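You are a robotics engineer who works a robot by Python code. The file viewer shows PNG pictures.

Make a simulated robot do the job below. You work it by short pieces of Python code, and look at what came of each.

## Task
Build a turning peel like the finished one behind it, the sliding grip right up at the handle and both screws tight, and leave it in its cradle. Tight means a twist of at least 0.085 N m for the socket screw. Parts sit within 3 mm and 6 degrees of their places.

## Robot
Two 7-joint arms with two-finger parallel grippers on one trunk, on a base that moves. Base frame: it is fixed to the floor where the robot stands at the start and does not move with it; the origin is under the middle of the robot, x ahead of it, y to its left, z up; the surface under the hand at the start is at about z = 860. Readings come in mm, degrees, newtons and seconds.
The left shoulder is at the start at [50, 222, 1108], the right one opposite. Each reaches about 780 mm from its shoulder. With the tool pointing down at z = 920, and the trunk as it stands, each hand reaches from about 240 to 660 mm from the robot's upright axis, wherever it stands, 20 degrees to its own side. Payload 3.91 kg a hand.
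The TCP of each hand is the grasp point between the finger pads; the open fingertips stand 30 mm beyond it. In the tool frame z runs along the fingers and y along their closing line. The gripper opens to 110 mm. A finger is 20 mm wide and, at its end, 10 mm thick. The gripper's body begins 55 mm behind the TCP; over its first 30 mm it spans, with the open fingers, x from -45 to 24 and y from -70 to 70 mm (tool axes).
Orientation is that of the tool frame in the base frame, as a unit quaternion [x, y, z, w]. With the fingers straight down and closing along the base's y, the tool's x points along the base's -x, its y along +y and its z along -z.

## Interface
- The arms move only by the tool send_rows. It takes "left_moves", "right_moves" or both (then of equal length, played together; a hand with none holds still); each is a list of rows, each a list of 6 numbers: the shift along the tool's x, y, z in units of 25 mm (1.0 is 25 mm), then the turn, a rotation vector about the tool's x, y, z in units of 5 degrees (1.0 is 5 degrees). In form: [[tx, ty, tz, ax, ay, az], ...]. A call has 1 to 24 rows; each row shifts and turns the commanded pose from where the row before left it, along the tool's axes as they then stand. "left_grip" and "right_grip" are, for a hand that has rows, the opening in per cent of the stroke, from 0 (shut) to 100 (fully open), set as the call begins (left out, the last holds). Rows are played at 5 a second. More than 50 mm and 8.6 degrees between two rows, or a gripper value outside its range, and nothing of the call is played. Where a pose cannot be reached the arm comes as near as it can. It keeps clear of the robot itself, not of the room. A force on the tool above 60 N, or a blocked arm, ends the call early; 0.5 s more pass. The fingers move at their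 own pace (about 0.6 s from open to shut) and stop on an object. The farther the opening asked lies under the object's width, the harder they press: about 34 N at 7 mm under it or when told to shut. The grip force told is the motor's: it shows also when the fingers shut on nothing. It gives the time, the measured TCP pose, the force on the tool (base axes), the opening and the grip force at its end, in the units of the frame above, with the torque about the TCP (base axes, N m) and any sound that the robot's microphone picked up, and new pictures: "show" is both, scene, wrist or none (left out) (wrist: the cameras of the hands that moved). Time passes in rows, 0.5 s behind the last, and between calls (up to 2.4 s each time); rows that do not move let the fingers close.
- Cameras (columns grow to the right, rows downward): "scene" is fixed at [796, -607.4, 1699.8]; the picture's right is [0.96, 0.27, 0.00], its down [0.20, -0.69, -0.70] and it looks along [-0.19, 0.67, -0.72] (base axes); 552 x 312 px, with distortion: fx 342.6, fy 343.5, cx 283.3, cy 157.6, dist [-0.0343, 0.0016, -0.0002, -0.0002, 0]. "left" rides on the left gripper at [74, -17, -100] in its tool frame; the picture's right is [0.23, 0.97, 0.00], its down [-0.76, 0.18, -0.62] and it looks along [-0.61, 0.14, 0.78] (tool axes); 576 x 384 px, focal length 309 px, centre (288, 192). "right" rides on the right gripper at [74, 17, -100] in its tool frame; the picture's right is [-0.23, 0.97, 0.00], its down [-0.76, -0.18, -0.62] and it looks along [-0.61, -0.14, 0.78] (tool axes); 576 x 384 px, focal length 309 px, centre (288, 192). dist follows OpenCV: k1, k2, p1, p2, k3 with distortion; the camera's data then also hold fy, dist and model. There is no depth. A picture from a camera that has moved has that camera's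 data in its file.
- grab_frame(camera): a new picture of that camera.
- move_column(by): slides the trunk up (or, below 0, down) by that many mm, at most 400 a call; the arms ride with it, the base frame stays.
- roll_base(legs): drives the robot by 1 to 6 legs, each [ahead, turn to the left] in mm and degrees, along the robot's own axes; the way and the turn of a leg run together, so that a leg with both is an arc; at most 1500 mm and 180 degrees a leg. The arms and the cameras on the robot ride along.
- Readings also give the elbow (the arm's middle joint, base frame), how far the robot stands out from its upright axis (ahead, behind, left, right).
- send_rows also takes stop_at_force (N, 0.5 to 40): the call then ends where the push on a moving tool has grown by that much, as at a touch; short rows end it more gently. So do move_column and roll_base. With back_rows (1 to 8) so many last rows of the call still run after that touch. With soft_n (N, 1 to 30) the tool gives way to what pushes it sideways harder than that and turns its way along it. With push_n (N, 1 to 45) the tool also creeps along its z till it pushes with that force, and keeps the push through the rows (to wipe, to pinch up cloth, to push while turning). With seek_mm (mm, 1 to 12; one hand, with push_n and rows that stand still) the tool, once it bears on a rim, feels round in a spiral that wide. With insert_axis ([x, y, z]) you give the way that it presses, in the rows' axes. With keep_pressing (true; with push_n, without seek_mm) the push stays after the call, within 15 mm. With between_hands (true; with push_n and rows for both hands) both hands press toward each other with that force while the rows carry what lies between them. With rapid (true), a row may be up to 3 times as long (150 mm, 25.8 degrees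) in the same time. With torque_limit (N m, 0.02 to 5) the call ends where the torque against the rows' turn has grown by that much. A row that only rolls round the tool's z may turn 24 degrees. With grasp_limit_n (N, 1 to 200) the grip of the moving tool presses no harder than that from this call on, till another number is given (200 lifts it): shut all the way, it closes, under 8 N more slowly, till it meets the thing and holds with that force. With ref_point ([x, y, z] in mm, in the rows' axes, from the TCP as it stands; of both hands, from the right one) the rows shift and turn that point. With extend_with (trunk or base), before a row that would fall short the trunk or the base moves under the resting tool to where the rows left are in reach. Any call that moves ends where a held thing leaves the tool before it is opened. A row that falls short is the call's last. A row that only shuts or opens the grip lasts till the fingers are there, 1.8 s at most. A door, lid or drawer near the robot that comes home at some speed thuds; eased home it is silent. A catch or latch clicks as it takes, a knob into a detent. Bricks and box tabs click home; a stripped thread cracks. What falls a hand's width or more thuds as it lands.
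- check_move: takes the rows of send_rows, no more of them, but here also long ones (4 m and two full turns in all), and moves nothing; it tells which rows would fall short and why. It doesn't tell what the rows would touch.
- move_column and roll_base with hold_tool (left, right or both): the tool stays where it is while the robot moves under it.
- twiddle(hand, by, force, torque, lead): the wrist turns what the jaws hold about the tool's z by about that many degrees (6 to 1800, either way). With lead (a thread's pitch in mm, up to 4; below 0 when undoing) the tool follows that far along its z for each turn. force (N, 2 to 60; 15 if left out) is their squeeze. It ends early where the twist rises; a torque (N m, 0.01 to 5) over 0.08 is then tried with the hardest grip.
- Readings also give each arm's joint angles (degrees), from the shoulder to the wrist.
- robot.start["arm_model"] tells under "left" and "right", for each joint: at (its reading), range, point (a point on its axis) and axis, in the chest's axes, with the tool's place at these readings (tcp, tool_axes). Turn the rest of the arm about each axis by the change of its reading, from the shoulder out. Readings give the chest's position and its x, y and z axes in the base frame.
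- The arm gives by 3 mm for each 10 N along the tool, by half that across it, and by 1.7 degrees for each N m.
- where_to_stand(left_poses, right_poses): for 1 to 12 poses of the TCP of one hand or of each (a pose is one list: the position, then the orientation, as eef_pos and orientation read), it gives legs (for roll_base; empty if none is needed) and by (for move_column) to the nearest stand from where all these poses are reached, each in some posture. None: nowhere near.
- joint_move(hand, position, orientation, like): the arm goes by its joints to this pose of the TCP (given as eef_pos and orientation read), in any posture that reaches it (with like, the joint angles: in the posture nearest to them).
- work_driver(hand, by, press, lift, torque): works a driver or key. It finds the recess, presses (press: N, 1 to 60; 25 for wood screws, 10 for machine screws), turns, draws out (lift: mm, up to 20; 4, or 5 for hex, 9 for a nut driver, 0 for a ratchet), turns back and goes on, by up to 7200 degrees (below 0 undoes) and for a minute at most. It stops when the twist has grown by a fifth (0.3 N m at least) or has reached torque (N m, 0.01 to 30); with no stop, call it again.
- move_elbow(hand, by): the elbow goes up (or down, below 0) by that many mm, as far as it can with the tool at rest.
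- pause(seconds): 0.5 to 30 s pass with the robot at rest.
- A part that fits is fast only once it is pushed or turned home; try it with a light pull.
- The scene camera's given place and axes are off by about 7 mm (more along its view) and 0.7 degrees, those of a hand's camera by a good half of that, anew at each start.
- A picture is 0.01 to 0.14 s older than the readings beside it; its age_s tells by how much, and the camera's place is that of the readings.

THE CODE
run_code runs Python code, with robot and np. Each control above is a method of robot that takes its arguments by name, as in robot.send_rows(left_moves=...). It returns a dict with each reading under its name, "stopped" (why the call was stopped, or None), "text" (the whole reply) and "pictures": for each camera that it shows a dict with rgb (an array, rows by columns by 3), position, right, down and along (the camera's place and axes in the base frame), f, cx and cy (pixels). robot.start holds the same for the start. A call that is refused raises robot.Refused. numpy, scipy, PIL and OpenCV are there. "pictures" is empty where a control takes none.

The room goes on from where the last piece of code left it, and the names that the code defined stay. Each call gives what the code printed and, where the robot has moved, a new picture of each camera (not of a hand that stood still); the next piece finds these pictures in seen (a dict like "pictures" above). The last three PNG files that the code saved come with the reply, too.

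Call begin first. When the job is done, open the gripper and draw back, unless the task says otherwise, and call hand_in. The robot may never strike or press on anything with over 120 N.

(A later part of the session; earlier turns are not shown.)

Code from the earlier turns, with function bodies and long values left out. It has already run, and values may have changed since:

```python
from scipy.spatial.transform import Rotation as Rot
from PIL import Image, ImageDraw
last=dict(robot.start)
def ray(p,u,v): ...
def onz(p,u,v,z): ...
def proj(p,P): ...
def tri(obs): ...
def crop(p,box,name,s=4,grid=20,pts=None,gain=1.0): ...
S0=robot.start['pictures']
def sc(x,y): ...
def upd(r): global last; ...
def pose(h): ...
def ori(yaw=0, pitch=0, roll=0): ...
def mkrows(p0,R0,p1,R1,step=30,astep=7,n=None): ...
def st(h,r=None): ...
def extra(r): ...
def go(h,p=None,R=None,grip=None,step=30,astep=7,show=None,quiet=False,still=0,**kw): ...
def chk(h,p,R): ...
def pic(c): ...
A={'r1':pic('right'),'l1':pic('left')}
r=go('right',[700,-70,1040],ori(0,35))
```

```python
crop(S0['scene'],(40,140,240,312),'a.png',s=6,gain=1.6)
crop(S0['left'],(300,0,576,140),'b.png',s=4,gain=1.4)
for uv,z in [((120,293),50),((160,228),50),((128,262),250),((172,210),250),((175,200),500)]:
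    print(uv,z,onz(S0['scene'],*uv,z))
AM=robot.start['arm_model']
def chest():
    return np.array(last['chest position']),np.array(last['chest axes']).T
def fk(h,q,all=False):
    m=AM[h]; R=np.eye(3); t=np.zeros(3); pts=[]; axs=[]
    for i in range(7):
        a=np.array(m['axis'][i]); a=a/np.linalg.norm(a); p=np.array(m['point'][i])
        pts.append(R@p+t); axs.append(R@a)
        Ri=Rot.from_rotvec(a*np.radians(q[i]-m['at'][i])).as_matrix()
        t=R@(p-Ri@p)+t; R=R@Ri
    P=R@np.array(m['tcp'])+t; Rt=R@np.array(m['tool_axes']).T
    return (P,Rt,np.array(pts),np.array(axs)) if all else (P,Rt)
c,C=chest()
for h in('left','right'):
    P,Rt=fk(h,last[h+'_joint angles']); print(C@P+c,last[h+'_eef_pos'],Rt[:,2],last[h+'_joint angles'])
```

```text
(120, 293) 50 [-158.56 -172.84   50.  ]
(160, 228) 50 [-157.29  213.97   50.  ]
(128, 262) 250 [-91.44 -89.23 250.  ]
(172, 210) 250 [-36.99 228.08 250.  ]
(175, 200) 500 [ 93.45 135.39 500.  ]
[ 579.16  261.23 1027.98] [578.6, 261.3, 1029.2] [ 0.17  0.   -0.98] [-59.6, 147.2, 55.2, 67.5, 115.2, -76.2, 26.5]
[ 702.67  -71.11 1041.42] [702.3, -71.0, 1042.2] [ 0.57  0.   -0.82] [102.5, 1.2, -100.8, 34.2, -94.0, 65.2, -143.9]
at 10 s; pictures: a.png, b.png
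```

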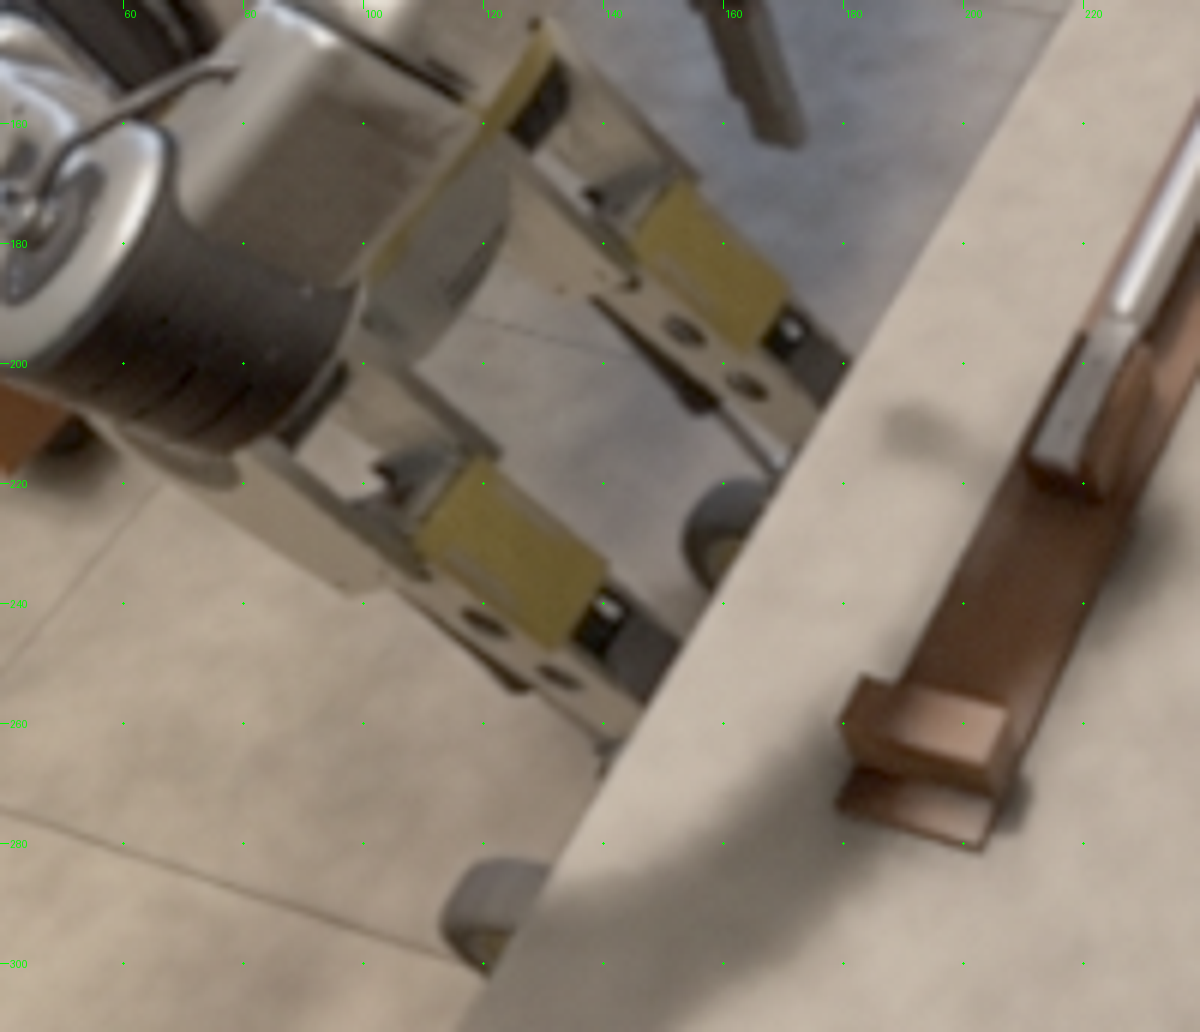

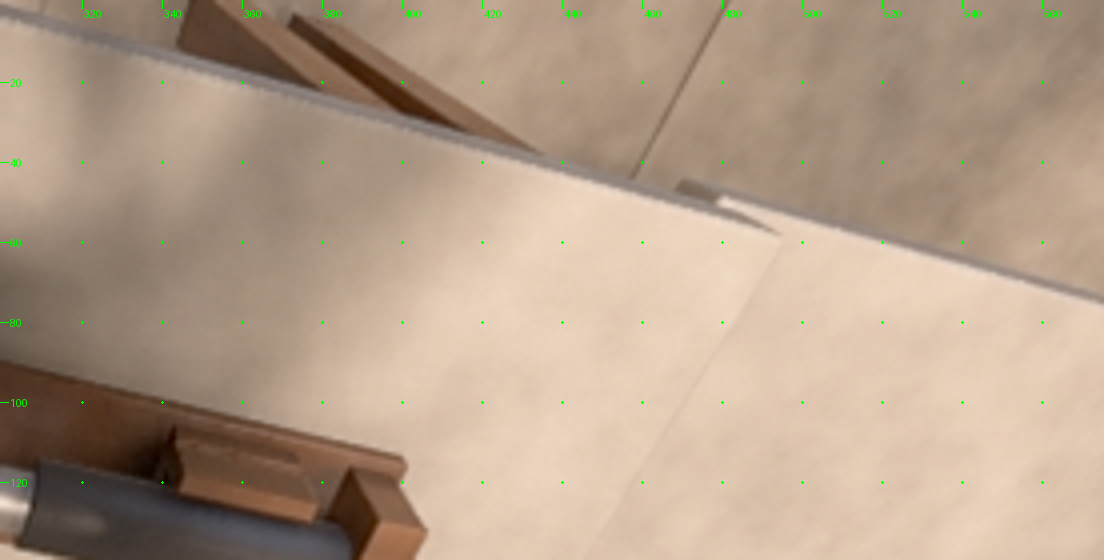

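```python
from scipy.optimize import least_squares
def ik(h,P,R,c=None,C=None,q0=None,n=12,seed=0,elz=1000,verbose=False):
    if c is None: c,C=chest()
    Pc=C.T@(np.array(P,float)-c); Rc=C.T@R.as_matrix()
    rg=np.array(AM[h]['range']); mid=rg.mean(1); half=(rg[:,1]-rg[:,0])/2
    rng=np.random.default_rng(seed); out=[]
    def f(q):
        p,r,pts,_=fk(h,q,True)
        ez=(C@pts[3]+c)[2]
        sgn=1 if h=='left' else -1
        return np.r_[(p-Pc),Rot.from_matrix(r@Rc.T).as_rotvec()*300,((q-mid)/half)**3*0.6,max(0,elz-ez)*0.05,max(0,200-sgn*pts[3][1])*0.003]
    starts=[np.clip(q0,rg[:,0]+.5,rg[:,1]-.5)] if q0 is not None else [mid+half*rng.uniform(-.8,.8,7) for _ in range(n)]
    for s0 in starts:
        s=least_squares(f,s0,bounds=(rg[:,0],rg[:,1]),max_nfev=60,x_scale=30)
        err=np.linalg.norm(s.fun[:6])
        marg=np.min(np.minimum(s.x-rg[:,0],rg[:,1]-s.x))
        el=C@fk(h,s.x,True)[2][3]+c
        out.append((round(err,1),round(marg,1),s.x.round(0),el.round(0),s.cost))
    out.sort(key=lambda o:o[4])
    res=[]
    for o in out:
        if all(np.abs(o[2]-r[2]).max()>25 for r in res): res.append(o)
    return res
import time
t=time.time()
c1=np.array([130,0,1107.5]);I=np.eye(3)
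for nm,h,P,R in [('screwL','left',[640,180,905],ori()),('holeL','left',[463,-118,935],ori()),('holeL-90','left',[463,-118,935],ori(-90)),('screwR','right',[640,180,905],ori()),('blade','right',[672,-50,915],ori(90)),('blade','right',[672,-50,915],ori(-90)),('holeR','right',[463,-100,935],ori(90)),('holeR','right',[463,-100,935],ori(-90))]:
    print(nm,h)
    for o in ik(h,P,R,c1,I,n=6)[:2]: print('   ',o[:4])
print(time.time()-t)
```

```text
screwL left
    (np.float64(0.0), np.float64(29.7), array([ 93.,  36., -97.,  84.,  93., -85.,  48.]), array([ 433.,  380., 1118.]))
    (np.float64(0.0), np.float64(31.6), array([  95.,   35., -100.,   84.,  -85.,   83., -132.]), array([ 433.,  379., 1127.]))
holeL left
    (np.float64(0.0), np.float64(16.6), array([100.,  -6., -96.,  90., 100., -83.,  95.]), array([ 470.,  169., 1154.]))
    (np.float64(177.4), np.float64(0.0), array([-66., 147.,  75., 126., -76.,  61., -91.]), array([ 420.,  368., 1208.]))
holeL-90 left
    (np.float64(0.0), np.float64(0.0), array([ 126.,  -15., -120.,   90.,  -47.,   58.,  172.]), array([ 414.,  128., 1267.]))
    (np.float64(6.4), np.float64(0.0), array([  90.,   -6.,  -87.,   91.,  -90.,   93., -172.]), array([ 474.,  171., 1111.]))
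screwR right
    (np.float64(35.4), np.float64(0.0), array([ 88., -23., -90.,  35.,  88., -86.,  58.]), array([ 446.,  -88., 1100.]))
    (np.float64(166.2), np.float64(0.0), array([  88.,  -23.,  147.,    2., -131.,  -88.,   21.]), array([ 458., -116., 1083.]))
blade right
    (np.float64(0.0), np.float64(30.1), array([ 95.,  11., -99.,  63., -82.,  85., 141.]), array([ 475., -260., 1128.]))
    (np.float64(54.4), np.float64(0.0), array([  97.,  -23.,  147.,   17., -144.,  -88.,  -77.]), array([ 458., -116., 1124.]))
blade right
    (np.float64(0.0), np.float64(31.6), array([  97.,   11., -103.,   63.,  102.,  -83.,  140.]), array([ 475., -258., 1138.]))
    (np.float64(21.9), np.float64(0.0), array([  60.,  -23.,    3.,   54.,  -15., -115.,  102.]), array([ 428., -107.,  989.]))
holeR right
    (np.float64(0.0), np.float64(1.5), array([ 127.,   28., -126.,  124.,  -69.,   60.,  171.]), array([ 403., -347., 1262.]))
    (np.float64(4.5), np.float64(0.0), array([-61., 147.,  63., 124., -74.,  69., 172.]), array([ 411., -369., 1225.]))
holeR right
    (np.float64(0.0), np.float64(0.0), array([ 124.,   30., -122.,  124.,  108.,  -64.,  172.]), array([ 408., -356., 1246.]))
    (np.float64(0.0), np.float64(0.0), array([-63., 147.,  65., 124., -76.,  70.,  -6.]), array([ 415., -369., 1218.]))
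5.91899299621582
at 10 s; pictures: none, as the robot has not moved
```

```python
go('right',[480,-130,1080],ori())
go('left',[450,330,1150],ori())
sol=ik('left',[450,330,1150],ori(),q0=np.array([95,35,-100,84,93,-85,48.]));print(sol)
sol2=ik('left',[450,330,1150],ori(),q0=np.array([95,35,-100,84,-85,85,-132.]));print(sol2)
def snap(h,name):
    r=upd(robot.send_rows(**{h+'_moves':[[0]*6]},show='wrist'))
    p=r['pictures'][h]; p['tcp']=np.array(last[h+'_eef_pos']); p['q']=np.array(last[h+'_orientation']); p['h']=h
    A[name]=p; return p
go('right',[463,-110,1000],ori(-90)); snap('right','r5')
go('right',[440,-110,1010],ori(-180)); snap('right','r6')
Image.fromarray(np.vstack([A['r5']['rgb'],A['r6']['rgb']])).resize((1152,1536),Image.BICUBIC).save('a.png')
```

```text
t=12.5 right p=[ 478.1 -128.2 1079.7] z=[0.012, -0.004, -1.0] y=[-0.002, 1.0, -0.004] F=[-0.4, 0.2, 0.3] T=[0.01, 0.01, 0.02] w=109.8 gf=0.1 stop=None
   right joints allow a turn about the tool's z of [320.0, -50.0]
t=14.5 left p=[ 449.5  329.6 1145.8] z=[0.002, 0.002, -1.0] y=[-0.0, 1.0, 0.002] F=[-0.4, -0.3, -0.5] T=[0.02, 0.01, -0.02] w=110.0 gf=0.0 stop=None
   left joints allow a turn about the tool's z of [200.0, -160.0]
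[(np.float64(0.0), np.float64(5.9), array([ 132.,   51., -108.,   80.,  113., -109.,   28.]), array([ 204.,  442., 1238.]), np.float64(0.19676109225201024))]
[(np.float64(0.0), np.float64(5.6), array([ 131.,   51., -108.,   80.,  -67.,  109., -151.]), array([ 205.,  442., 1237.]), np.float64(0.26281895691593304))]
t=17.4 right p=[ 465.1 -109.7  997.4] z=[-0.004, 0.004, -1.0] y=[1.0, -0.006, -0.004] F=[0.5, 1.0, -0.5] T=[0.03, 0.0, 0.0] w=109.8 gf=0.1 stop=None
   right joints allow a turn about the tool's z of [220.0, -140.0]
t=20.7 right p=[ 439.6 -109.7 1010.9] z=[0.0, 0.004, -1.0] y=[-0.004, -1.0, -0.004] F=[0.7, -0.5, 0.2] T=[-0.03, 0.01, -0.01] w=109.8 gf=0.1 stop=None
   right joints allow a turn about the tool's z of [130.0, -240.0]
at 21 s; pictures: scene, right, left, a.png
```

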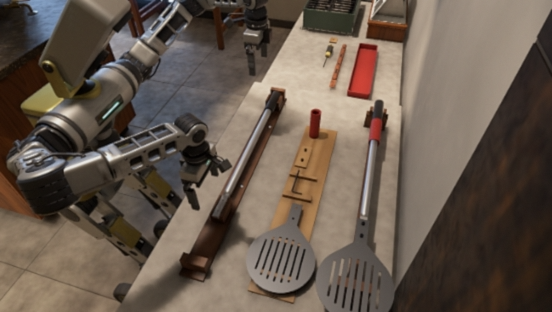

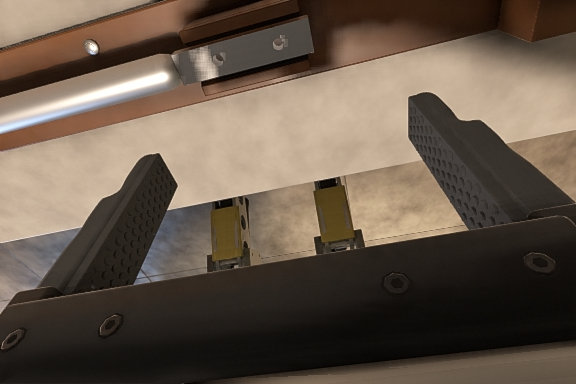

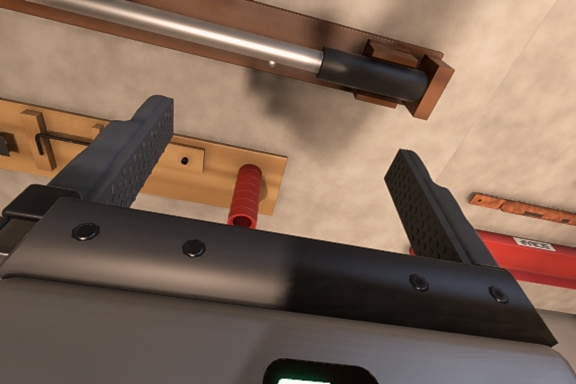

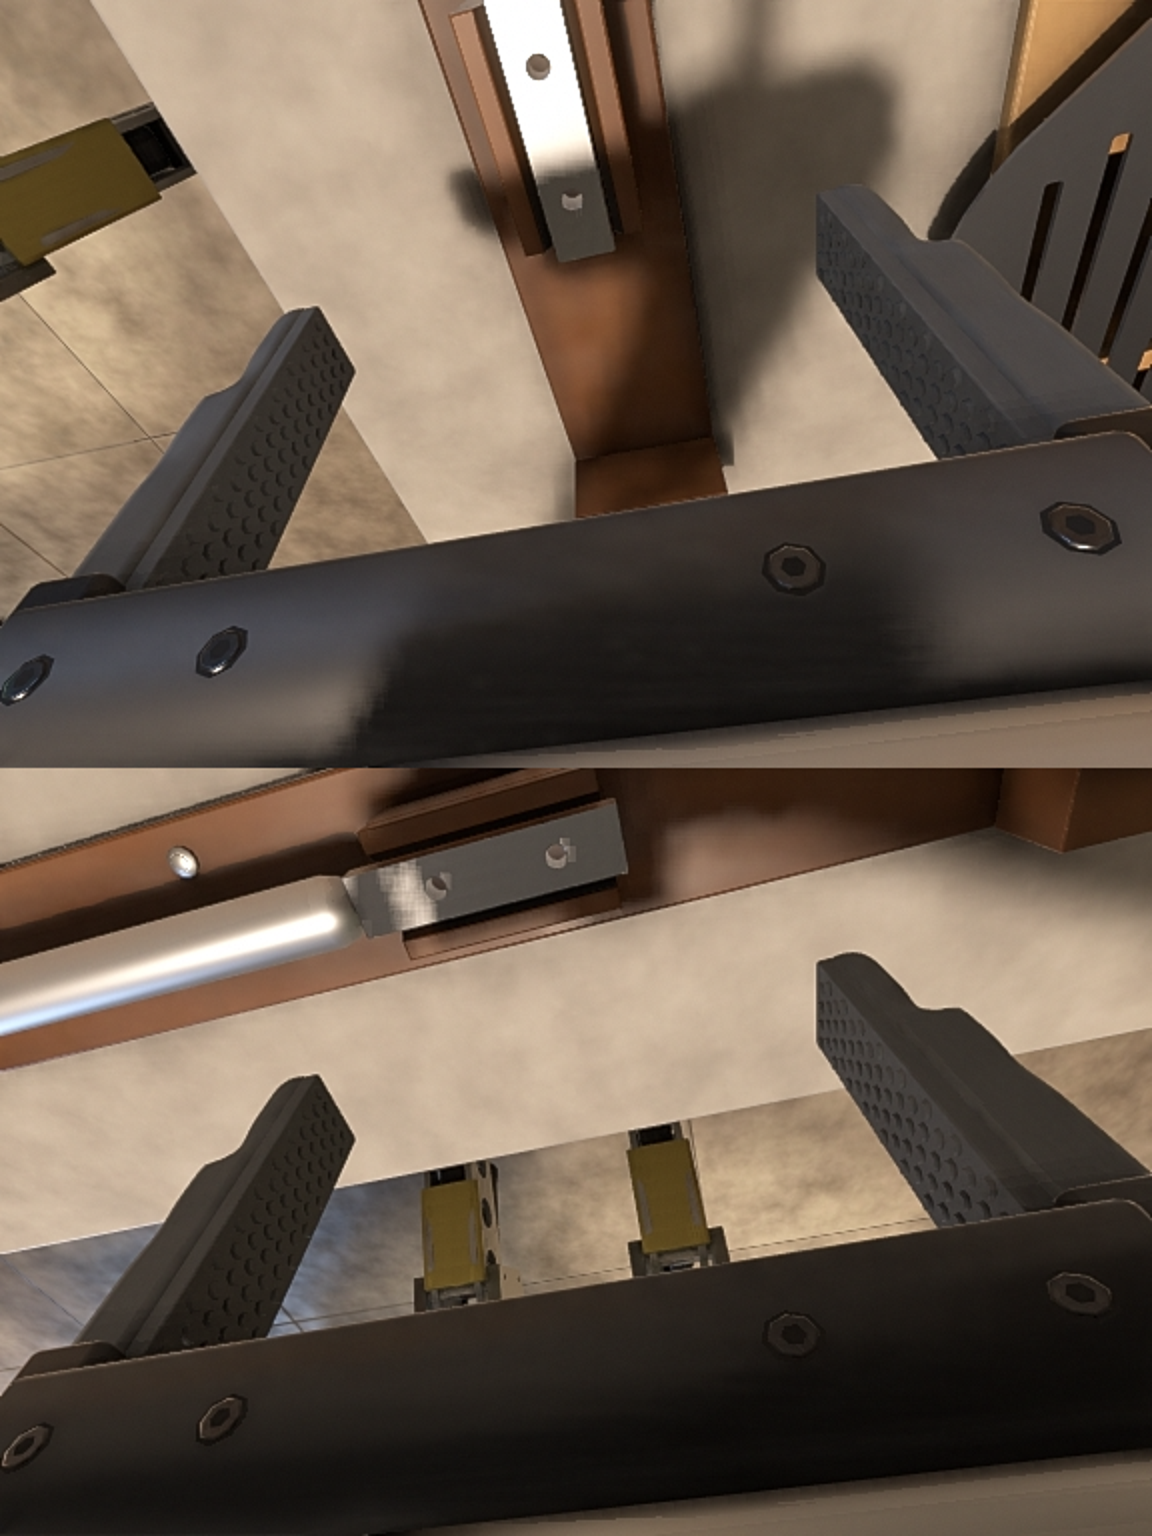

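```python
go('left',[430,330,1110],ori())
sol=ik('left',[430,330,1110],ori(),q0=np.array([95,35,-100,84,93,-85,48.]));print(sol)
try:
    r=upd(robot.joint_move(hand='left',position=[430,330,1110],orientation=list(ori().as_quat()),like=[float(x) for x in sol[0][2]]))
    print(r['text'])
except robot.Refused as e: print('refused',e)
```

```text
t=21.8 left p=[ 431.   328.8 1114.1] z=[0.004, 0.002, -1.0] y=[-0.002, 1.0, 0.002] F=[-0.9, -0.5, -0.9] T=[0.04, -0.03, 0.02] w=110.0 gf=0.0 stop=None
   left joints allow a turn about the tool's z of [200.0, -160.0]
[(np.float64(0.0), np.float64(8.4), array([ 128.,   58., -106.,   91.,  110., -107.,   33.]), array([ 190.,  464., 1211.]), np.float64(0.1683821164550461))]
time_s: 27.5
left_eef_pos: [429.2, 329.6, 1109.6]
left_orientation: [0.0, 1.0, 0.0, 0.0]
left_force: [0.1, 0.4, -0.1]
left_ft_torque: [0.01, -0.01, -0.03]
left_grip_width: 110.0
left_grip_force: 0.0
left_joint angles: [123.4, 58.7, -99.3, 91.1, 108.1, -108.8, 34.1]
left_elbow: [192.6, 465.2, 1199.9]
right_eef_pos: [439.8, -109.6, 1011.2]
right_orientation: [1.0, -0.001, 0.0, 0.0]
right_force: [-0.3, -0.7, -0.1]
right_ft_torque: [-0.02, -0.02, -0.01]
right_grip_width: 109.8
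right_grip_force: 0.1
right_joint angles: [119.7, 29.4, -111.4, 97.7, -65.1, 81.5, 61.6]
right_elbow: [287.9, -354.5, 1236.7]
trunk travel left (down, up): [-350.0, 132.0]
robot x, y, heading: [0.7, 0.5, -0.1]
stands out: [540.0, 293.0, 530.0, 420.0]
chest position: [-0.5, 0.5, 1108.7]
chest axes: [[1.0, 0.0, -0.0001], [0.0, 1.0, -0.0001], [0.0001, 0.0001, 1.0]]
at 28 s; pictures: scene, left
```

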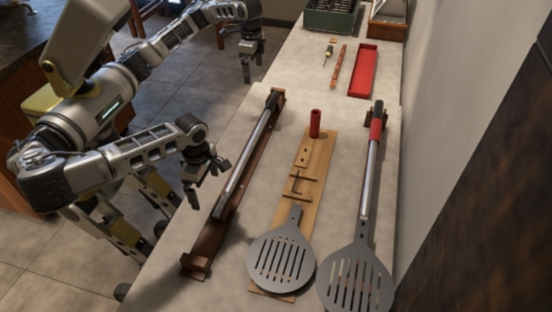

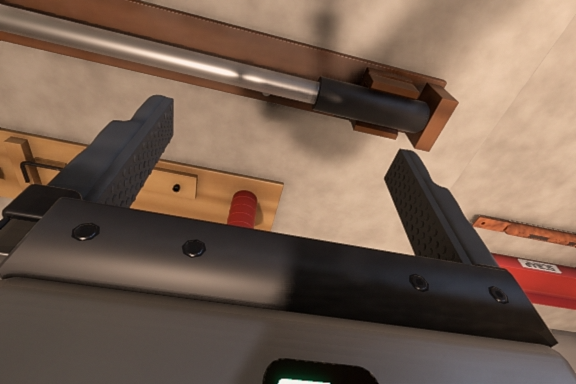

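```python
go('left',[300,250,1040],ori(-30,-10))
snap('left','l3')
crop(A['l3'],(0,0,576,260),'a.png',s=3,gain=1.3)
```

```text
t=29.2 left p=[ 301.2  250.3 1041.3] z=[-0.15, 0.088, -0.985] y=[0.5, 0.866, 0.001] F=[0.4, -0.1, 0.3] T=[-0.01, -0.05, 0.0] w=110.0 gf=0.1 stop=None
   left joints allow a turn about the tool's z of [210.0, -140.0]
at 29 s; pictures: scene, left, a.png
```

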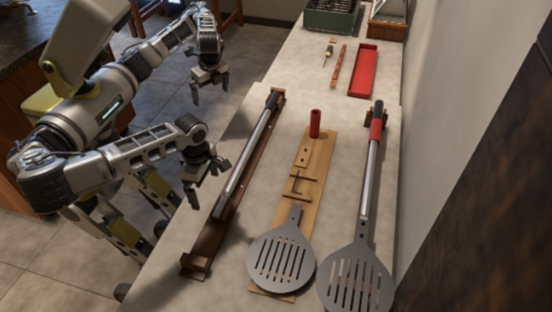

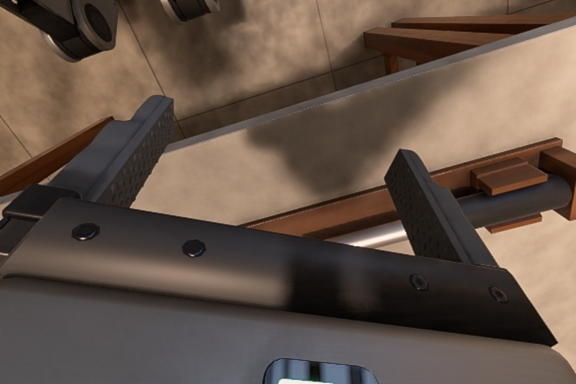

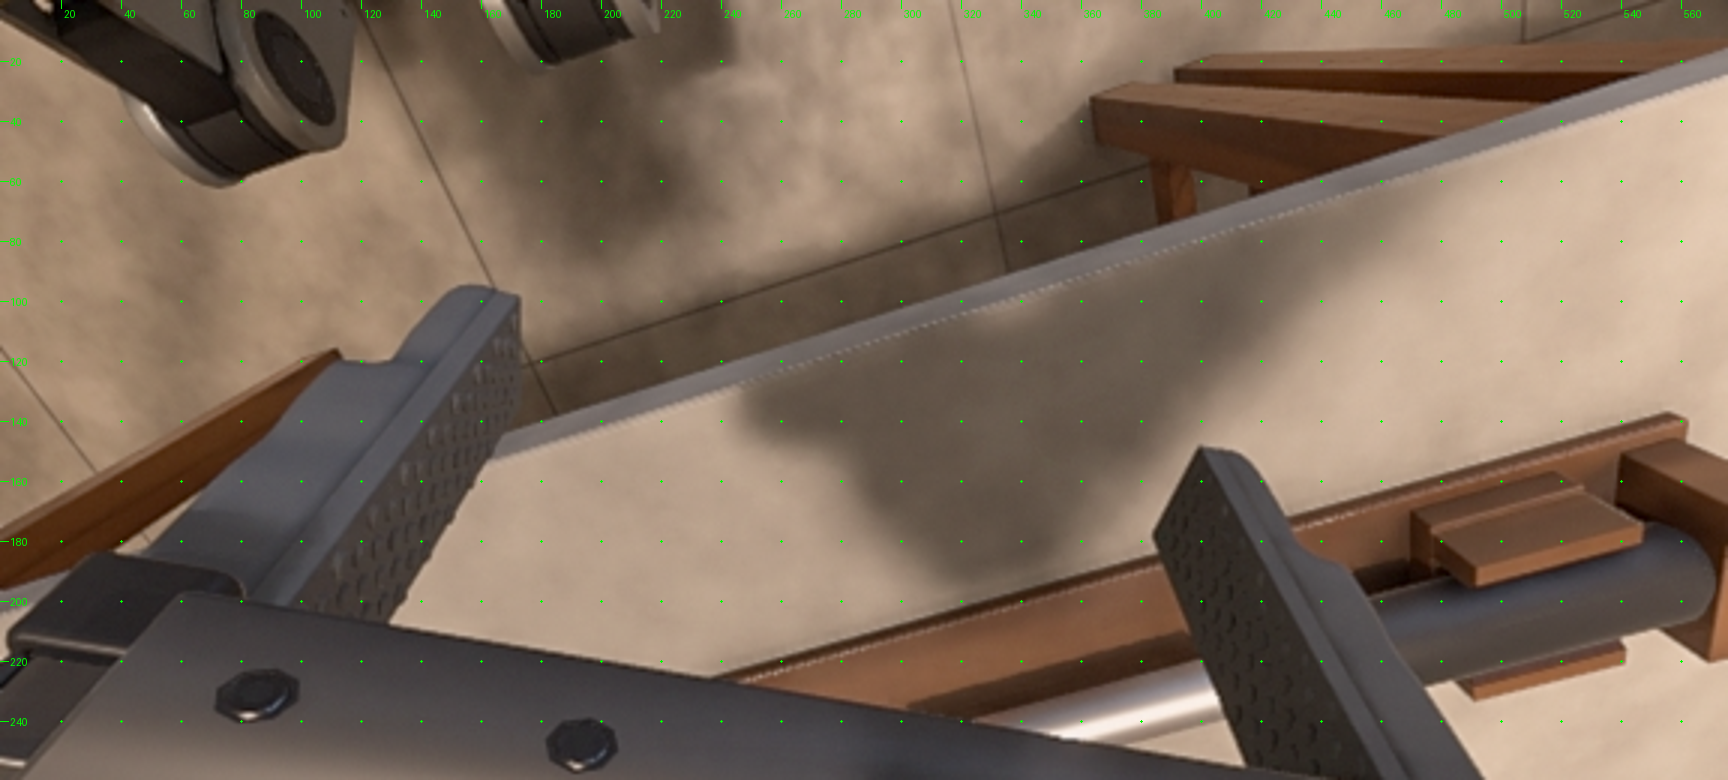

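```python
r=upd(robot.roll_base(legs=[[120,0]],stop_at_force=10))
print(r['text'])
```

```text
time_s: 32.3
left_eef_pos: [422.4, 251.4, 1041.3]
left_orientation: [0.257, 0.962, 0.022, -0.085]
left_force: [-0.6, 0.1, 0.4]
left_ft_torque: [0.02, 0.02, -0.03]
left_grip_width: 110.0
left_grip_force: 0.1
left_joint angles: [122.5, 62.9, -100.5, 125.0, 118.2, -105.3, 33.1]
left_elbow: [301.9, 477.9, 1185.5]
right_eef_pos: [559.1, -108.5, 1010.2]
right_orientation: [1.0, 0.001, -0.001, -0.001]
right_force: [-0.6, 0.0, 0.1]
right_ft_torque: [-0.01, -0.03, -0.03]
right_grip_width: 109.8
right_grip_force: 0.1
right_joint angles: [119.8, 29.4, -111.3, 97.6, -65.0, 81.6, 61.5]
right_elbow: [408.1, -352.9, 1235.0]
trunk travel left (down, up): [-349.0, 133.0]
robot x, y, heading: [119.0, 0.1, 0.0]
stands out: [540.0, 293.0, 541.0, 421.0]
chest position: [119.8, 1.1, 1107.4]
chest axes: [[1.0, 0.0016, -0.0006], [-0.0016, 1.0, 0.0], [0.0006, 0.0, 1.0]]
at 32 s; pictures: scene, right, left
```

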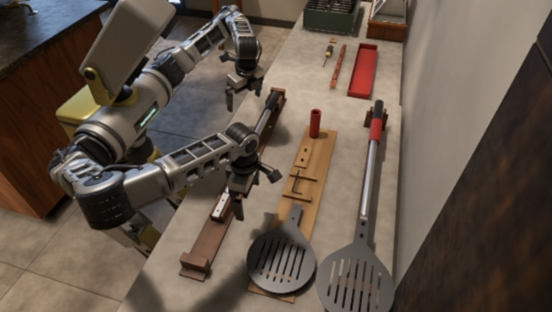

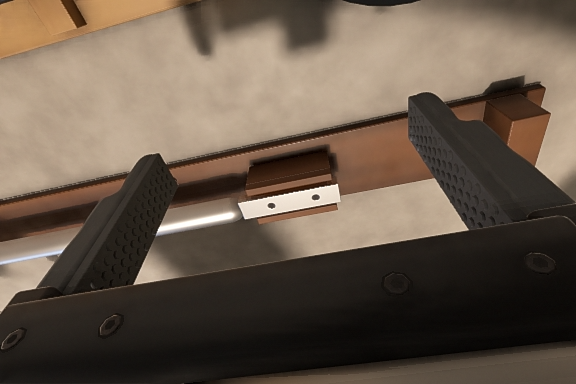

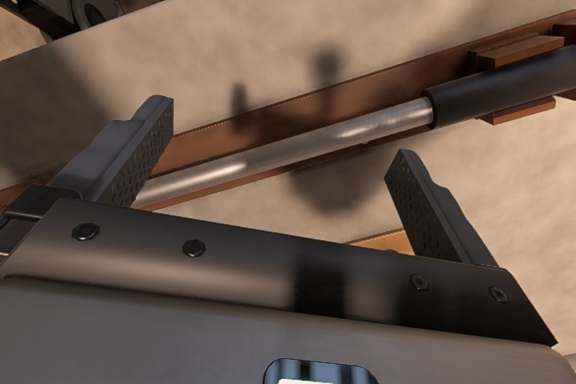

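```python
snap('right','r7')
views=[('r8',[475,-100,975],ori(-180)),('r9',[485,-70,975],ori(-135)),('r10',[463,-70,965],ori(-90)),('r11',[463,0,990],ori(-90,15)),('r12',[440,-75,975],ori(-45)),('r13',[445,-100,970],ori(0))]
for n,p,R in views:
    go('right',p,R,quiet=True); snap('right',n); st('right')
def sheet(names,name='a.png',h=250,cols=3,s=1,gain=1):
    ims=[A[n]['rgb'][:h] for n in names]
    while len(ims)%cols: ims.append(np.zeros_like(ims[0]))
    a=np.vstack([np.hstack(ims[i:i+cols]) for i in range(0,len(ims),cols)])
    if gain!=1: a=(255*(a/255.)**(1/gain)).astype(np.uint8)
    Image.fromarray(a).resize((int(a.shape[1]*s),int(a.shape[0]*s)),Image.BICUBIC).save(name)
sheet([v[0] for v in views],cols=2,s=1.5)
```

```text
t=34.0 right p=[ 476.4 -100.8  973.9] z=[0.002, 0.002, -1.0] y=[0.0, -1.0, -0.002] F=[0.1, -0.2, -0.3] T=[0.0, 0.01, 0.0] w=109.8 gf=0.0 stop=None
t=36.1 right p=[483.6 -68.8 976.1] z=[-0.004, -0.002, -1.0] y=[0.704, -0.71, -0.002] F=[-1.1, 0.4, 0.2] T=[0.0, 0.01, 0.0] w=109.8 gf=0.2 stop=None
t=38.2 right p=[462.2 -71.1 963.8] z=[0.001, -0.001, -1.0] y=[1.0, 0.0, 0.001] F=[0.5, 0.1, 0.7] T=[0.0, 0.02, -0.02] w=109.8 gf=0.0 stop=None
t=39.6 right p=[466.1   0.1 990.4] z=[0.001, -0.257, -0.966] y=[1.0, 0.0, 0.001] F=[0.4, -0.4, -0.6] T=[0.0, 0.0, 0.0] w=109.8 gf=0.1 stop=None
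t=41.7 right p=[438.6 -75.1 973.8] z=[-0.001, 0.003, -1.0] y=[0.709, 0.705, 0.001] F=[0.0, 0.9, 0.2] T=[-0.01, 0.04, -0.01] w=109.8 gf=0.1 stop=None
t=43.8 right p=[ 443.6 -101.5  972.3] z=[0.004, 0.002, -1.0] y=[-0.004, 1.0, 0.002] F=[0.4, -0.8, -0.1] T=[-0.01, 0.01, 0.03] w=109.8 gf=0.0 stop=None
at 44 s; pictures: scene, right, a.png
```

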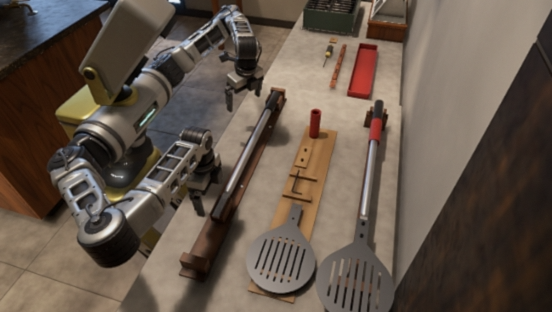

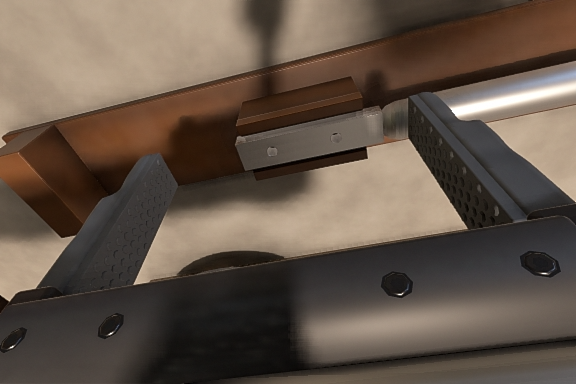

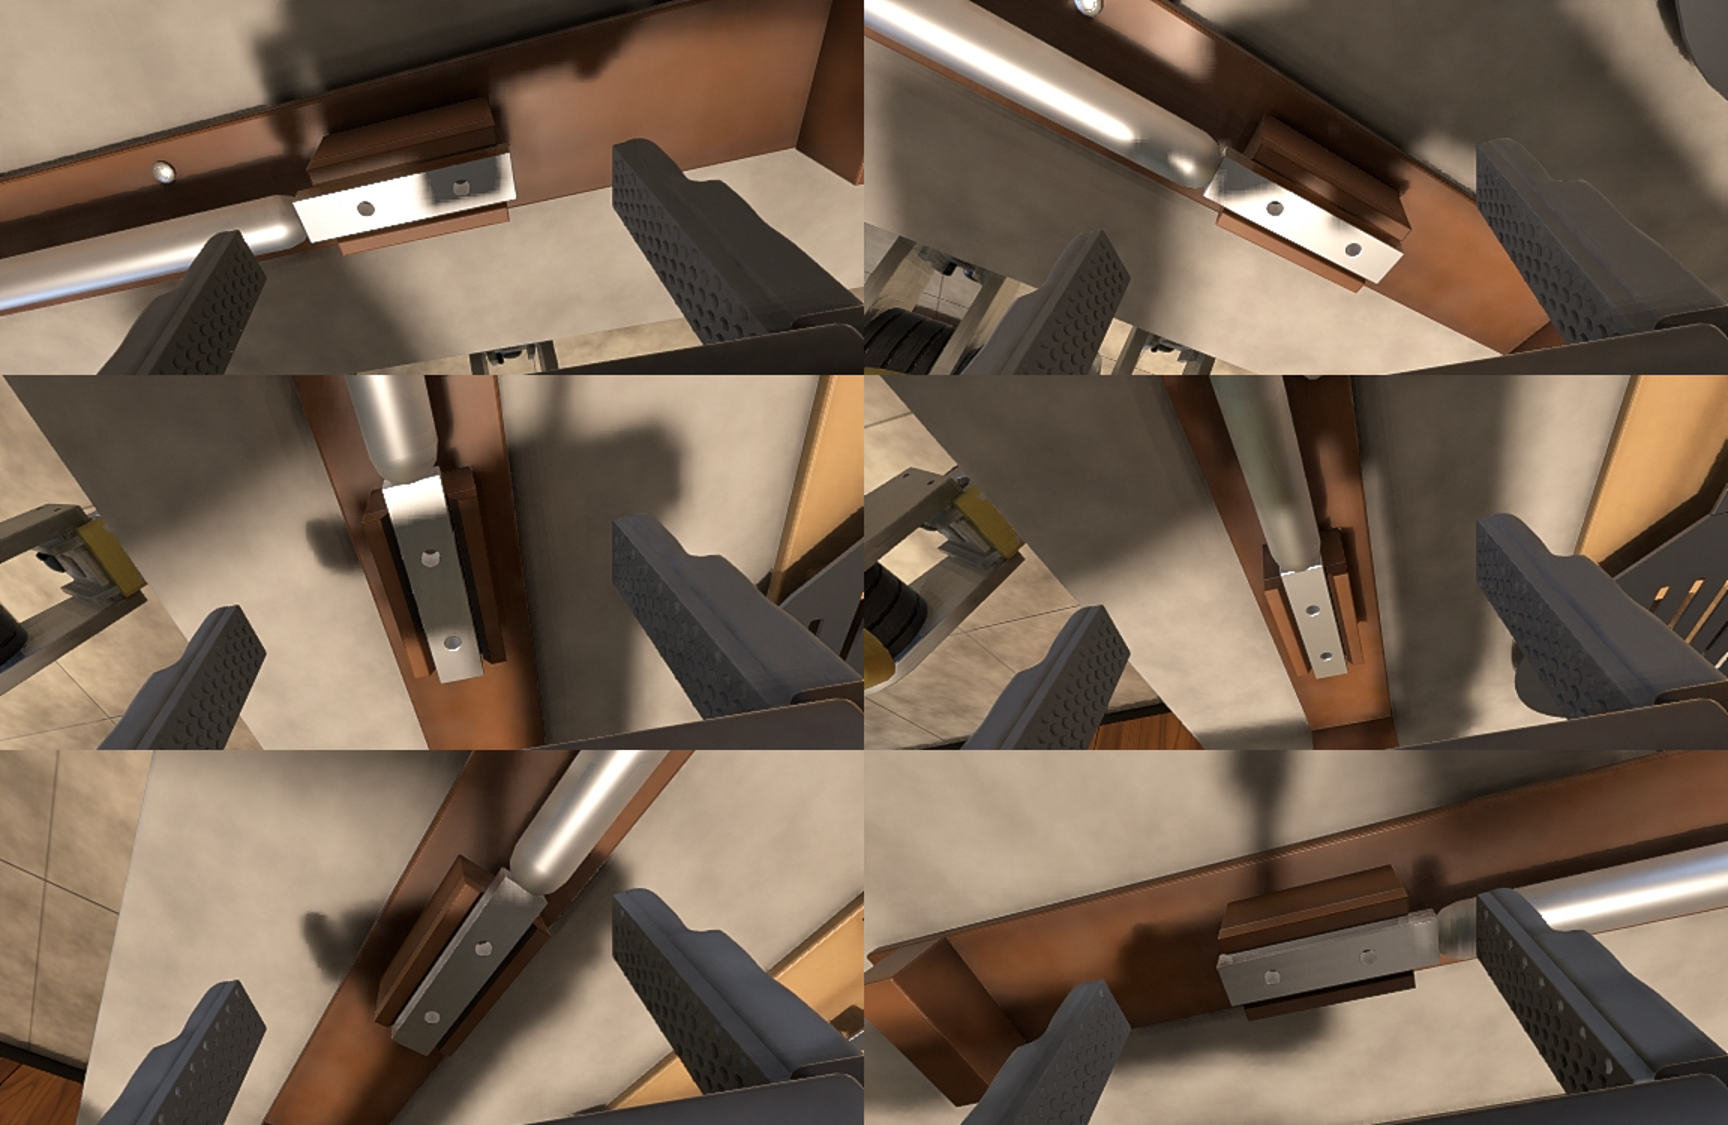

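```python
from scipy.ndimage import map_coordinates, gaussian_filter
def findcirc(p,u,v,z,r,srch=4,rs=None):
    g=gaussian_filter(p['rgb'].astype(float).mean(2),0.6)
    C0=onz(p,u,v,z); th=np.linspace(0,2*np.pi,48,endpoint=False)
    best=None
    for rr in (rs or [r]):
        ring=np.array([proj(p,C0+rr*np.array([np.cos(t),np.sin(t),0])) for t in th])
        tan=np.roll(ring,-1,0)-np.roll(ring,1,0); nrm=np.c_[tan[:,1],-tan[:,0]]; nrm/=np.linalg.norm(nrm,axis=1)[:,None]
        ds=np.arange(-srch,srch+.01,.1); D=np.stack(np.meshgrid(ds,ds),-1).reshape(-1,1,2)
        a=ring[None]+D+nrm*.6; b=ring[None]+D-nrm*.6
        va=map_coordinates(g,[a[...,1],a[...,0]],order=1); vb=map_coordinates(g,[b[...,1],b[...,0]],order=1)
        s=np.sqrt(np.abs(va-vb)).mean(1); i=s.argmax()
        if best is None or s[i]>best[0]: best=(s[i],np.array([u,v])+D[i,0],rr,ring+D[i])
    return best
def patches(items,name='a.png',w=14,s=8,cols=6,gain=1):
    ims=[]
    for lab,p,uv,ring in items:
        x0,y0=int(round(uv[0]))-w,int(round(uv[1]))-w
        a=p['rgb'] if gain==1 else (255*(p['rgb']/255.)**(1/gain)).astype(np.uint8)
        im=Image.fromarray(a).crop((x0,y0,x0+2*w+1,y0+2*w+1)).resize(((2*w+1)*s,)*2,Image.BICUBIC)
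        d=ImageDraw.Draw(im); T=lambda q:((q[0]-x0+.5)*s,(q[1]-y0+.5)*s)
        X,Y=T(uv); d.line([X-4,Y,X+4,Y],fill=(0,255,0)); d.line([X,Y-4,X,Y+4],fill=(0,255,0))
        if ring is not None:
            for q in ring: X,Y=T(q); d.ellipse([X-.8,Y-.8,X+.8,Y+.8],fill=(0,255,255))
        d.text((2,2),f"{lab} {uv[0]:.1f},{uv[1]:.1f}",fill=(0,255,0)); ims.append(np.array(im))
    while len(ims)%cols: ims.append(np.zeros_like(ims[0]))
    Image.fromarray(np.vstack([np.hstack(ims[i:i+cols]) for i in range(0,len(ims),cols)])).save(name)
g0={'r5':[(286,100),(269,33)],'r6':[(279,43),(218,60)],'r7':[(315,197),(271,205)],'r8':[(307,125),(243.5,139)],'r9':[(326,166),(274,139)],'r10':[(301.5,178),(287,122)],'r11':[(308,187),(299,157)],'r12':[(288,178),(322,132)],'r13':[(272,151),(336,138)]}
OB=[];items=[]
for n,l in g0.items():
    for j,uv in enumerate(l):
        b=findcirc(A[n],*uv,905,3,srch=2.5,rs=[2.8,3.0,3.2,3.4,3.6]); OB.append((n,'H%d'%(j+1),*b[1])); items.append((f"{n} r{b[2]}",A[n],b[1],b[3]))
patches(items)
for k in('H1','H2'): print(tri([(A[n],u,v) for n,kk,u,v in OB if kk==k]))
```

```text
(array([ 463.87, -111.84,  907.4 ]), [[2.3, 2.3], [6.2, 6.9], [1.6, -0.3], [3.0, 4.3], [1.7, 0.1], [1.3, -0.2], [2.3, -0.9], [5.5, -4.1], [6.9, -1.0]])
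(array([463.7 , -72.25, 907.45]), [[2.9, 3.8], [6.5, 6.7], [1.4, -0.4], [3.6, 3.5], [2.0, 0.1], [1.4, -1.0], [2.5, -1.4], [6.4, -4.5], [7.3, 0.3]])
at 44 s; pictures: a.png
```

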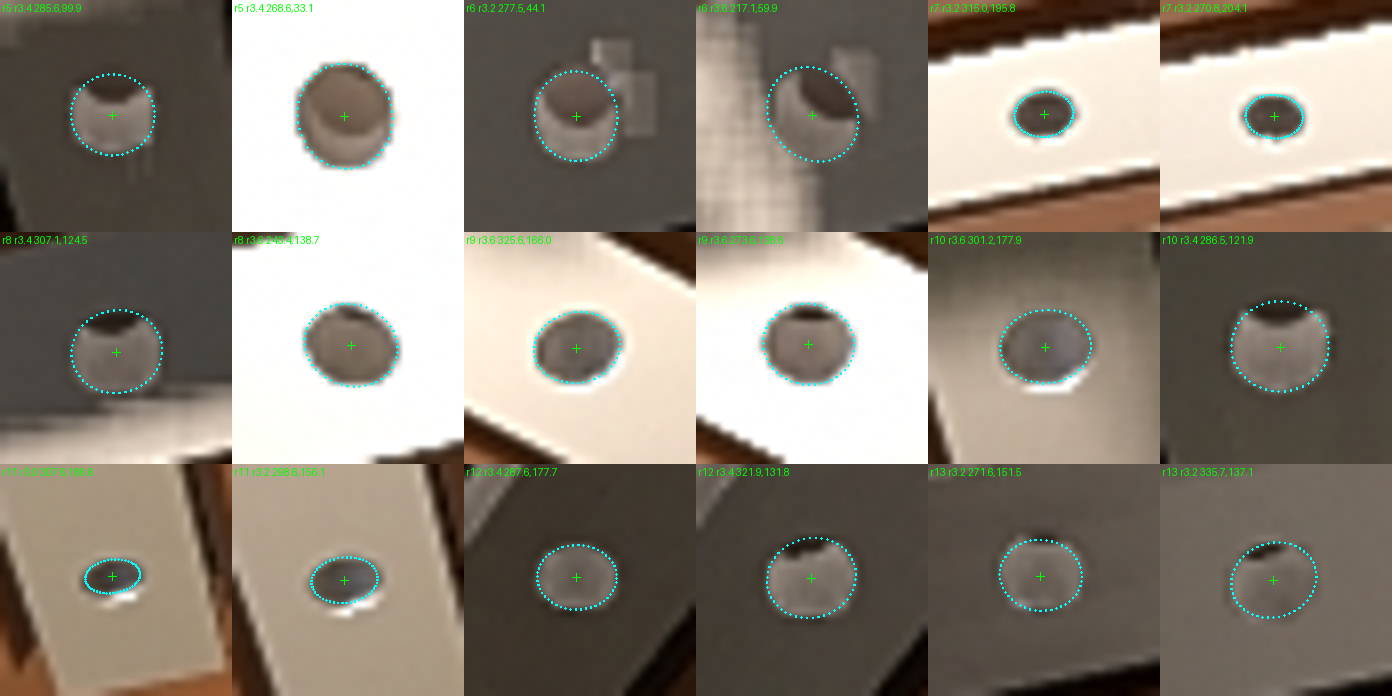

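```python
for n in g0:
    p=A[n];R=Rot.from_quat(p['q']).inv()
    print(n,R.apply(p['position']-p['tcp']),R.apply(p['along']).round(4).tolist())
def corr(p,x):
    M=np.array([p['right'],p['down'],p['along']]).T
    M=Rot.from_matrix(M).as_matrix()
    q=dict(p); q['position']=np.array(p['position'])+M@x[:3]
    M2=M@Rot.from_rotvec(np.radians(x[3:6])).as_matrix()
    q['right'],q['down'],q['along']=M2.T
    return q
def bundle(OB,pts0,prior=(3,3,3,.4,.4,.4),sig=0.7,x0=np.zeros(6)):
    keys=list(pts0)
    def f(x):
        P={k:x[6+3*i:9+3*i] for i,k in enumerate(keys)}
        cs={n:corr(A[n],x[:6]) for n in set(o[0] for o in OB)}
        return np.r_[np.concatenate([(proj(cs[n],P[k])-[u,v])/sig for n,k,u,v in OB]),(x[:6]-x0)/prior]
    s=least_squares(f,np.r_[np.zeros(6),np.concatenate([pts0[k] for k in keys])])
    cov=np.linalg.inv(s.jac.T@s.jac)
    print('mount',s.x[:6],'sd',np.sqrt(np.diag(cov))[:6])
    for i,k in enumerate(keys): print(k,s.x[6+3*i:9+3*i],np.sqrt(np.diag(cov))[6+3*i:9+3*i])
    for o,r in zip(OB,s.fun[:-6].reshape(-1,2)*sig): print(o[0],o[1],r,end=' | ')
    print()
    return s.x[:6],{k:s.x[6+3*i:9+3*i] for i,k in enumerate(keys)}
xr,PT=bundle(OB,{'H1':[463,-112,907],'H2':[463,-72,907]})
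```

```text
r5 [  74.08   17.16 -102.16] [-0.6053, -0.1418, 0.7833]
r6 [  72.97   16.91 -100.49] [-0.6068, -0.1436, 0.7818]
r7 [  73.16   18.14 -101.98] [-0.6044, -0.1415, 0.784]
r8 [  73.3    17.6  -101.69] [-0.6056, -0.1408, 0.7833]
r9 [  73.16   17.3  -102.2 ] [-0.6064, -0.1417, 0.7824]
r10 [  72.16   18.44 -100.28] [-0.6078, -0.141, 0.7815]
r11 [  73.77   15.83 -101.31] [-0.6066, -0.1417, 0.7822]
r12 [  72.58   15.16 -102.29] [-0.6081, -0.1395, 0.7815]
r13 [ 74.13  17.4  -99.26] [-0.6058, -0.1413, 0.7829]
mount [1.82 0.31 8.03 0.16 0.39 0.33] sd [0.79 1.16 1.73 0.23 0.22 0.21]
H1 [ 465.03 -112.77  908.39] [0.19 0.19 1.92]
H2 [464.85 -74.8  908.25] [0.19 0.19 1.87]
r5 H1 [-1.13  0.57] | r5 H2 [-1.01  1.74] | r6 H1 [ 1.   -0.81] | r6 H2 [ 0.94 -0.52] | r7 H1 [-0.82 -0.34] | r7 H2 [-0.72 -0.41] | r8 H1 [-0.37  0.27] | r8 H2 [-0.41 -0.01] | r9 H1 [ 0.6  -0.58] | r9 H2 [ 0.57 -0.64] | r10 H1 [-1.03  1.3 ] | r10 H2 [-1.35  0.38] | r11 H1 [0.38 0.58] | r11 H2 [0.46 0.52] | r12 H1 [ 1.47 -1.85] | r12 H2 [ 1.61 -2.2 ] | r13 H1 [-0.05  0.45] | r13 H2 [0.02 1.26] |
at 44 s; pictures: none, as the robot has not moved
```

```python
CMD={h:pose(h) for h in('left','right')}
LOG={'left':[],'right':[]}
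def integ(h,rows):
    p,R=CMD[h]
    for r in rows:
        p=p+R.apply(np.array(r[:3])*25); R=R*Rot.from_rotvec(np.radians(np.array(r[3:])*5))
    CMD[h]=(p,R)
def err(h):
    p,R=pose(h); return p-CMD[h][0], np.degrees((R*CMD[h][1].inv()).as_rotvec())
def sync(h): CMD[h]=pose(h); LOG[h]=[]
def st(h):
    p,R=pose(h); e,a=err(h)
    print(f"t={last['time_s']} {h} p={p} cmd={CMD[h][0].round(1)} e={e.round(1)} a={a.round(1)} F={last[h+'_force']} T={last[h+'_ft_torque']} w={last[h+'_grip_width']} gf={last[h+'_grip_force']} stop={last.get('stopped')}")
def extra(r):
    for k in r:
        if k not in robot.start and 'joints allow' not in k: print('  ',k,r[k])
def go(h,p=None,R=None,grip=None,step=30,astep=7,show=None,quiet=False,still=0,**kw):
    p0,R0=CMD[h]
    p1=p0 if p is None else np.array(p,float); R1=R0 if R is None else R
    rows=mkrows(p0,R0,p1,R1,step,astep)+[[0]*6]*still
    for i in range(0,len(rows),24):
        a={h+'_moves':rows[i:i+24]}
        if grip is not None: a[h+'_grip']=grip
        if show and i+24>=len(rows): a['show']=show
        r=upd(robot.send_rows(**a,**kw)); integ(h,rows[i:i+24])
        bad=r['stopped'] or any('out of reach' in k for k in r)
        if bad: break
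    if not quiet or bad: st(h); extra(r)
    if bad: sync(h); print('   (resynced)')
    else: LOG[h].append(np.r_[err(h)])
    return r
def snap(h,name,grip=None,n=1):
    a={h+'_moves':[[0]*6]*n}
    if grip is not None: a[h+'_grip']=grip
    r=upd(robot.send_rows(**a,show='wrist'))
    p=r['pictures'][h]; p['tcp']=np.array(last[h+'_eef_pos']); p['q']=np.array(last[h+'_orientation']); p['h']=h
    p['cmd']=CMD[h]; p['w']=last[h+'_grip_width']; A[name]=p; return p
go('right',[450,-100,1000],ori(0))
go('right',[540,-100,1000],ori(0))
for i in range(3): go('right')
for i in range(4):
    go('right',[540+(3 if i%2==0 else 0),-100,1000])
go('left',[520,250,1020],ori(0))
go('left',[520,200,1000],ori(0))
for g in (100,60,30,8):
    snap('right','fr%d'%g,grip=g,n=4); snap('left','fl%d'%g,grip=g,n=4); print(A['fr%d'%g]['w'],A['fl%d'%g]['w'])
st('right');st('left')
sheet(['fr100','fl100','fr60','fl60','fr30','fl30','fr8','fl8'],cols=2,s=1.5)
```

```text
t=44.5 right p=[449.2 -97.9 997.8] cmd=[ 450. -100. 1000.] e=[-0.8  2.1 -2.2] a=[-0.1  0.2  0.1] F=[-0.3, 0.1, -0.8] T=[-0.02, -0.01, -0.01] w=109.8 gf=0.1 stop=None
t=45.6 right p=[540.5 -98.4 998.3] cmd=[ 540. -100. 1000.] e=[ 0.5  1.6 -1.7] a=[-0.3  0.6  0.1] F=[0.1, 0.1, -0.2] T=[-0.01, 0.0, -0.02] w=109.8 gf=0.1 stop=None
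t=45.8 right p=[540.5 -98.5 998.2] cmd=[ 540. -100. 1000.] e=[ 0.5  1.5 -1.8] a=[-0.1  0.2  0.2] F=[-0.2, -0.7, -0.2] T=[0.02, -0.04, 0.0] w=109.8 gf=0.1 stop=None
   left_mean force [0.02, 0.56, -0.04]
   right_mean force [0.13, -0.18, -0.38]
t=46.1 right p=[540.4 -98.5 998.4] cmd=[ 540. -100. 1000.] e=[ 0.4  1.5 -1.6] a=[-0.1  0.2  0.2] F=[-0.7, -0.4, -0.8] T=[-0.01, 0.0, 0.02] w=109.8 gf=0.0 stop=None
   left_mean force [-0.19, 0.05, 0.34]
   right_mean force [0.2, -0.18, 0.25]
t=46.4 right p=[540.3 -98.5 998.4] cmd=[ 540. -100. 1000.] e=[ 0.3  1.5 -1.6] a=[-0.1  0.1  0.2] F=[0.3, 0.5, -0.2] T=[-0.01, 0.04, 0.0] w=109.8 gf=0.0 stop=None
   left_mean force [-0.16, -0.24, -0.06]
   right_mean force [0.17, 0.04, -0.02]
t=47.1 right p=[543.1 -98.5 996.8] cmd=[ 543. -100. 1000.] e=[ 0.1  1.5 -3.2] a=[-0.1  0.2  0.2] F=[0.7, -0.3, -0.2] T=[-0.02, 0.01, 0.0] w=109.8 gf=0.0 stop=None
t=47.7 right p=[540.9 -98.8 997.6] cmd=[ 540. -100. 1000.] e=[ 0.9  1.2 -2.4] a=[-0.1  0.2  0.1] F=[-0.1, -0.4, 0.1] T=[0.01, -0.01, 0.03] w=109.8 gf=0.0 stop=None
t=48.2 right p=[544.2 -97.1 998.6] cmd=[ 543. -100. 1000.] e=[ 1.2  2.9 -1.4] a=[-0.1  0.2  0.2] F=[-0.6, 0.0, -0.2] T=[0.0, 0.01, 0.03] w=109.8 gf=0.1 stop=None
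t=48.8 right p=[539.1 -96.7 998.6] cmd=[ 540. -100. 1000.] e=[-0.9  3.3 -1.4] a=[-0.1  0.2  0.1] F=[-0.5, 0.0, -0.7] T=[0.0, 0.04, 0.01] w=109.8 gf=0.1 stop=None
t=50.2 left p=[ 520.1  249.4 1020.6] cmd=[ 520.  250. 1020.] e=[ 0.1 -0.6  0.6] a=[-0.1  0.1  0.2] F=[0.4, -0.2, -0.1] T=[-0.01, -0.01, 0.01] w=110.0 gf=0.0 stop=None
t=51.1 left p=[523.3 199.1 999.7] cmd=[ 520.  200. 1000.] e=[ 3.3 -0.9 -0.3] a=[-0.1  0.1 -0. ] F=[-0.3, 0.3, 0.2] T=[0.01, -0.02, 0.02] w=110.0 gf=0.0 stop=None
109.8 110.0
66.1 66.2
33.2 33.3
8.6 8.6
t=60.0 right p=[539.1 -96.6 998.6] cmd=[ 540. -100. 1000.] e=[-0.9  3.4 -1.4] a=[-0.5  0.1  0.1] F=[0.2, 0.4, 0.5] T=[0.01, 0.01, -0.02] w=8.6 gf=0.0 stop=None
t=60.0 left p=[523.4 199.2 999.9] cmd=[ 520.  200. 1000.] e=[ 3.4 -0.8 -0.1] a=[-0.1  0.1 -0. ] F=[0.2, 1.3, -1.0] T=[0.01, 0.02, -0.02] w=8.6 gf=0.1 stop=None
at 60 s; pictures: scene, right, left, a.png
```

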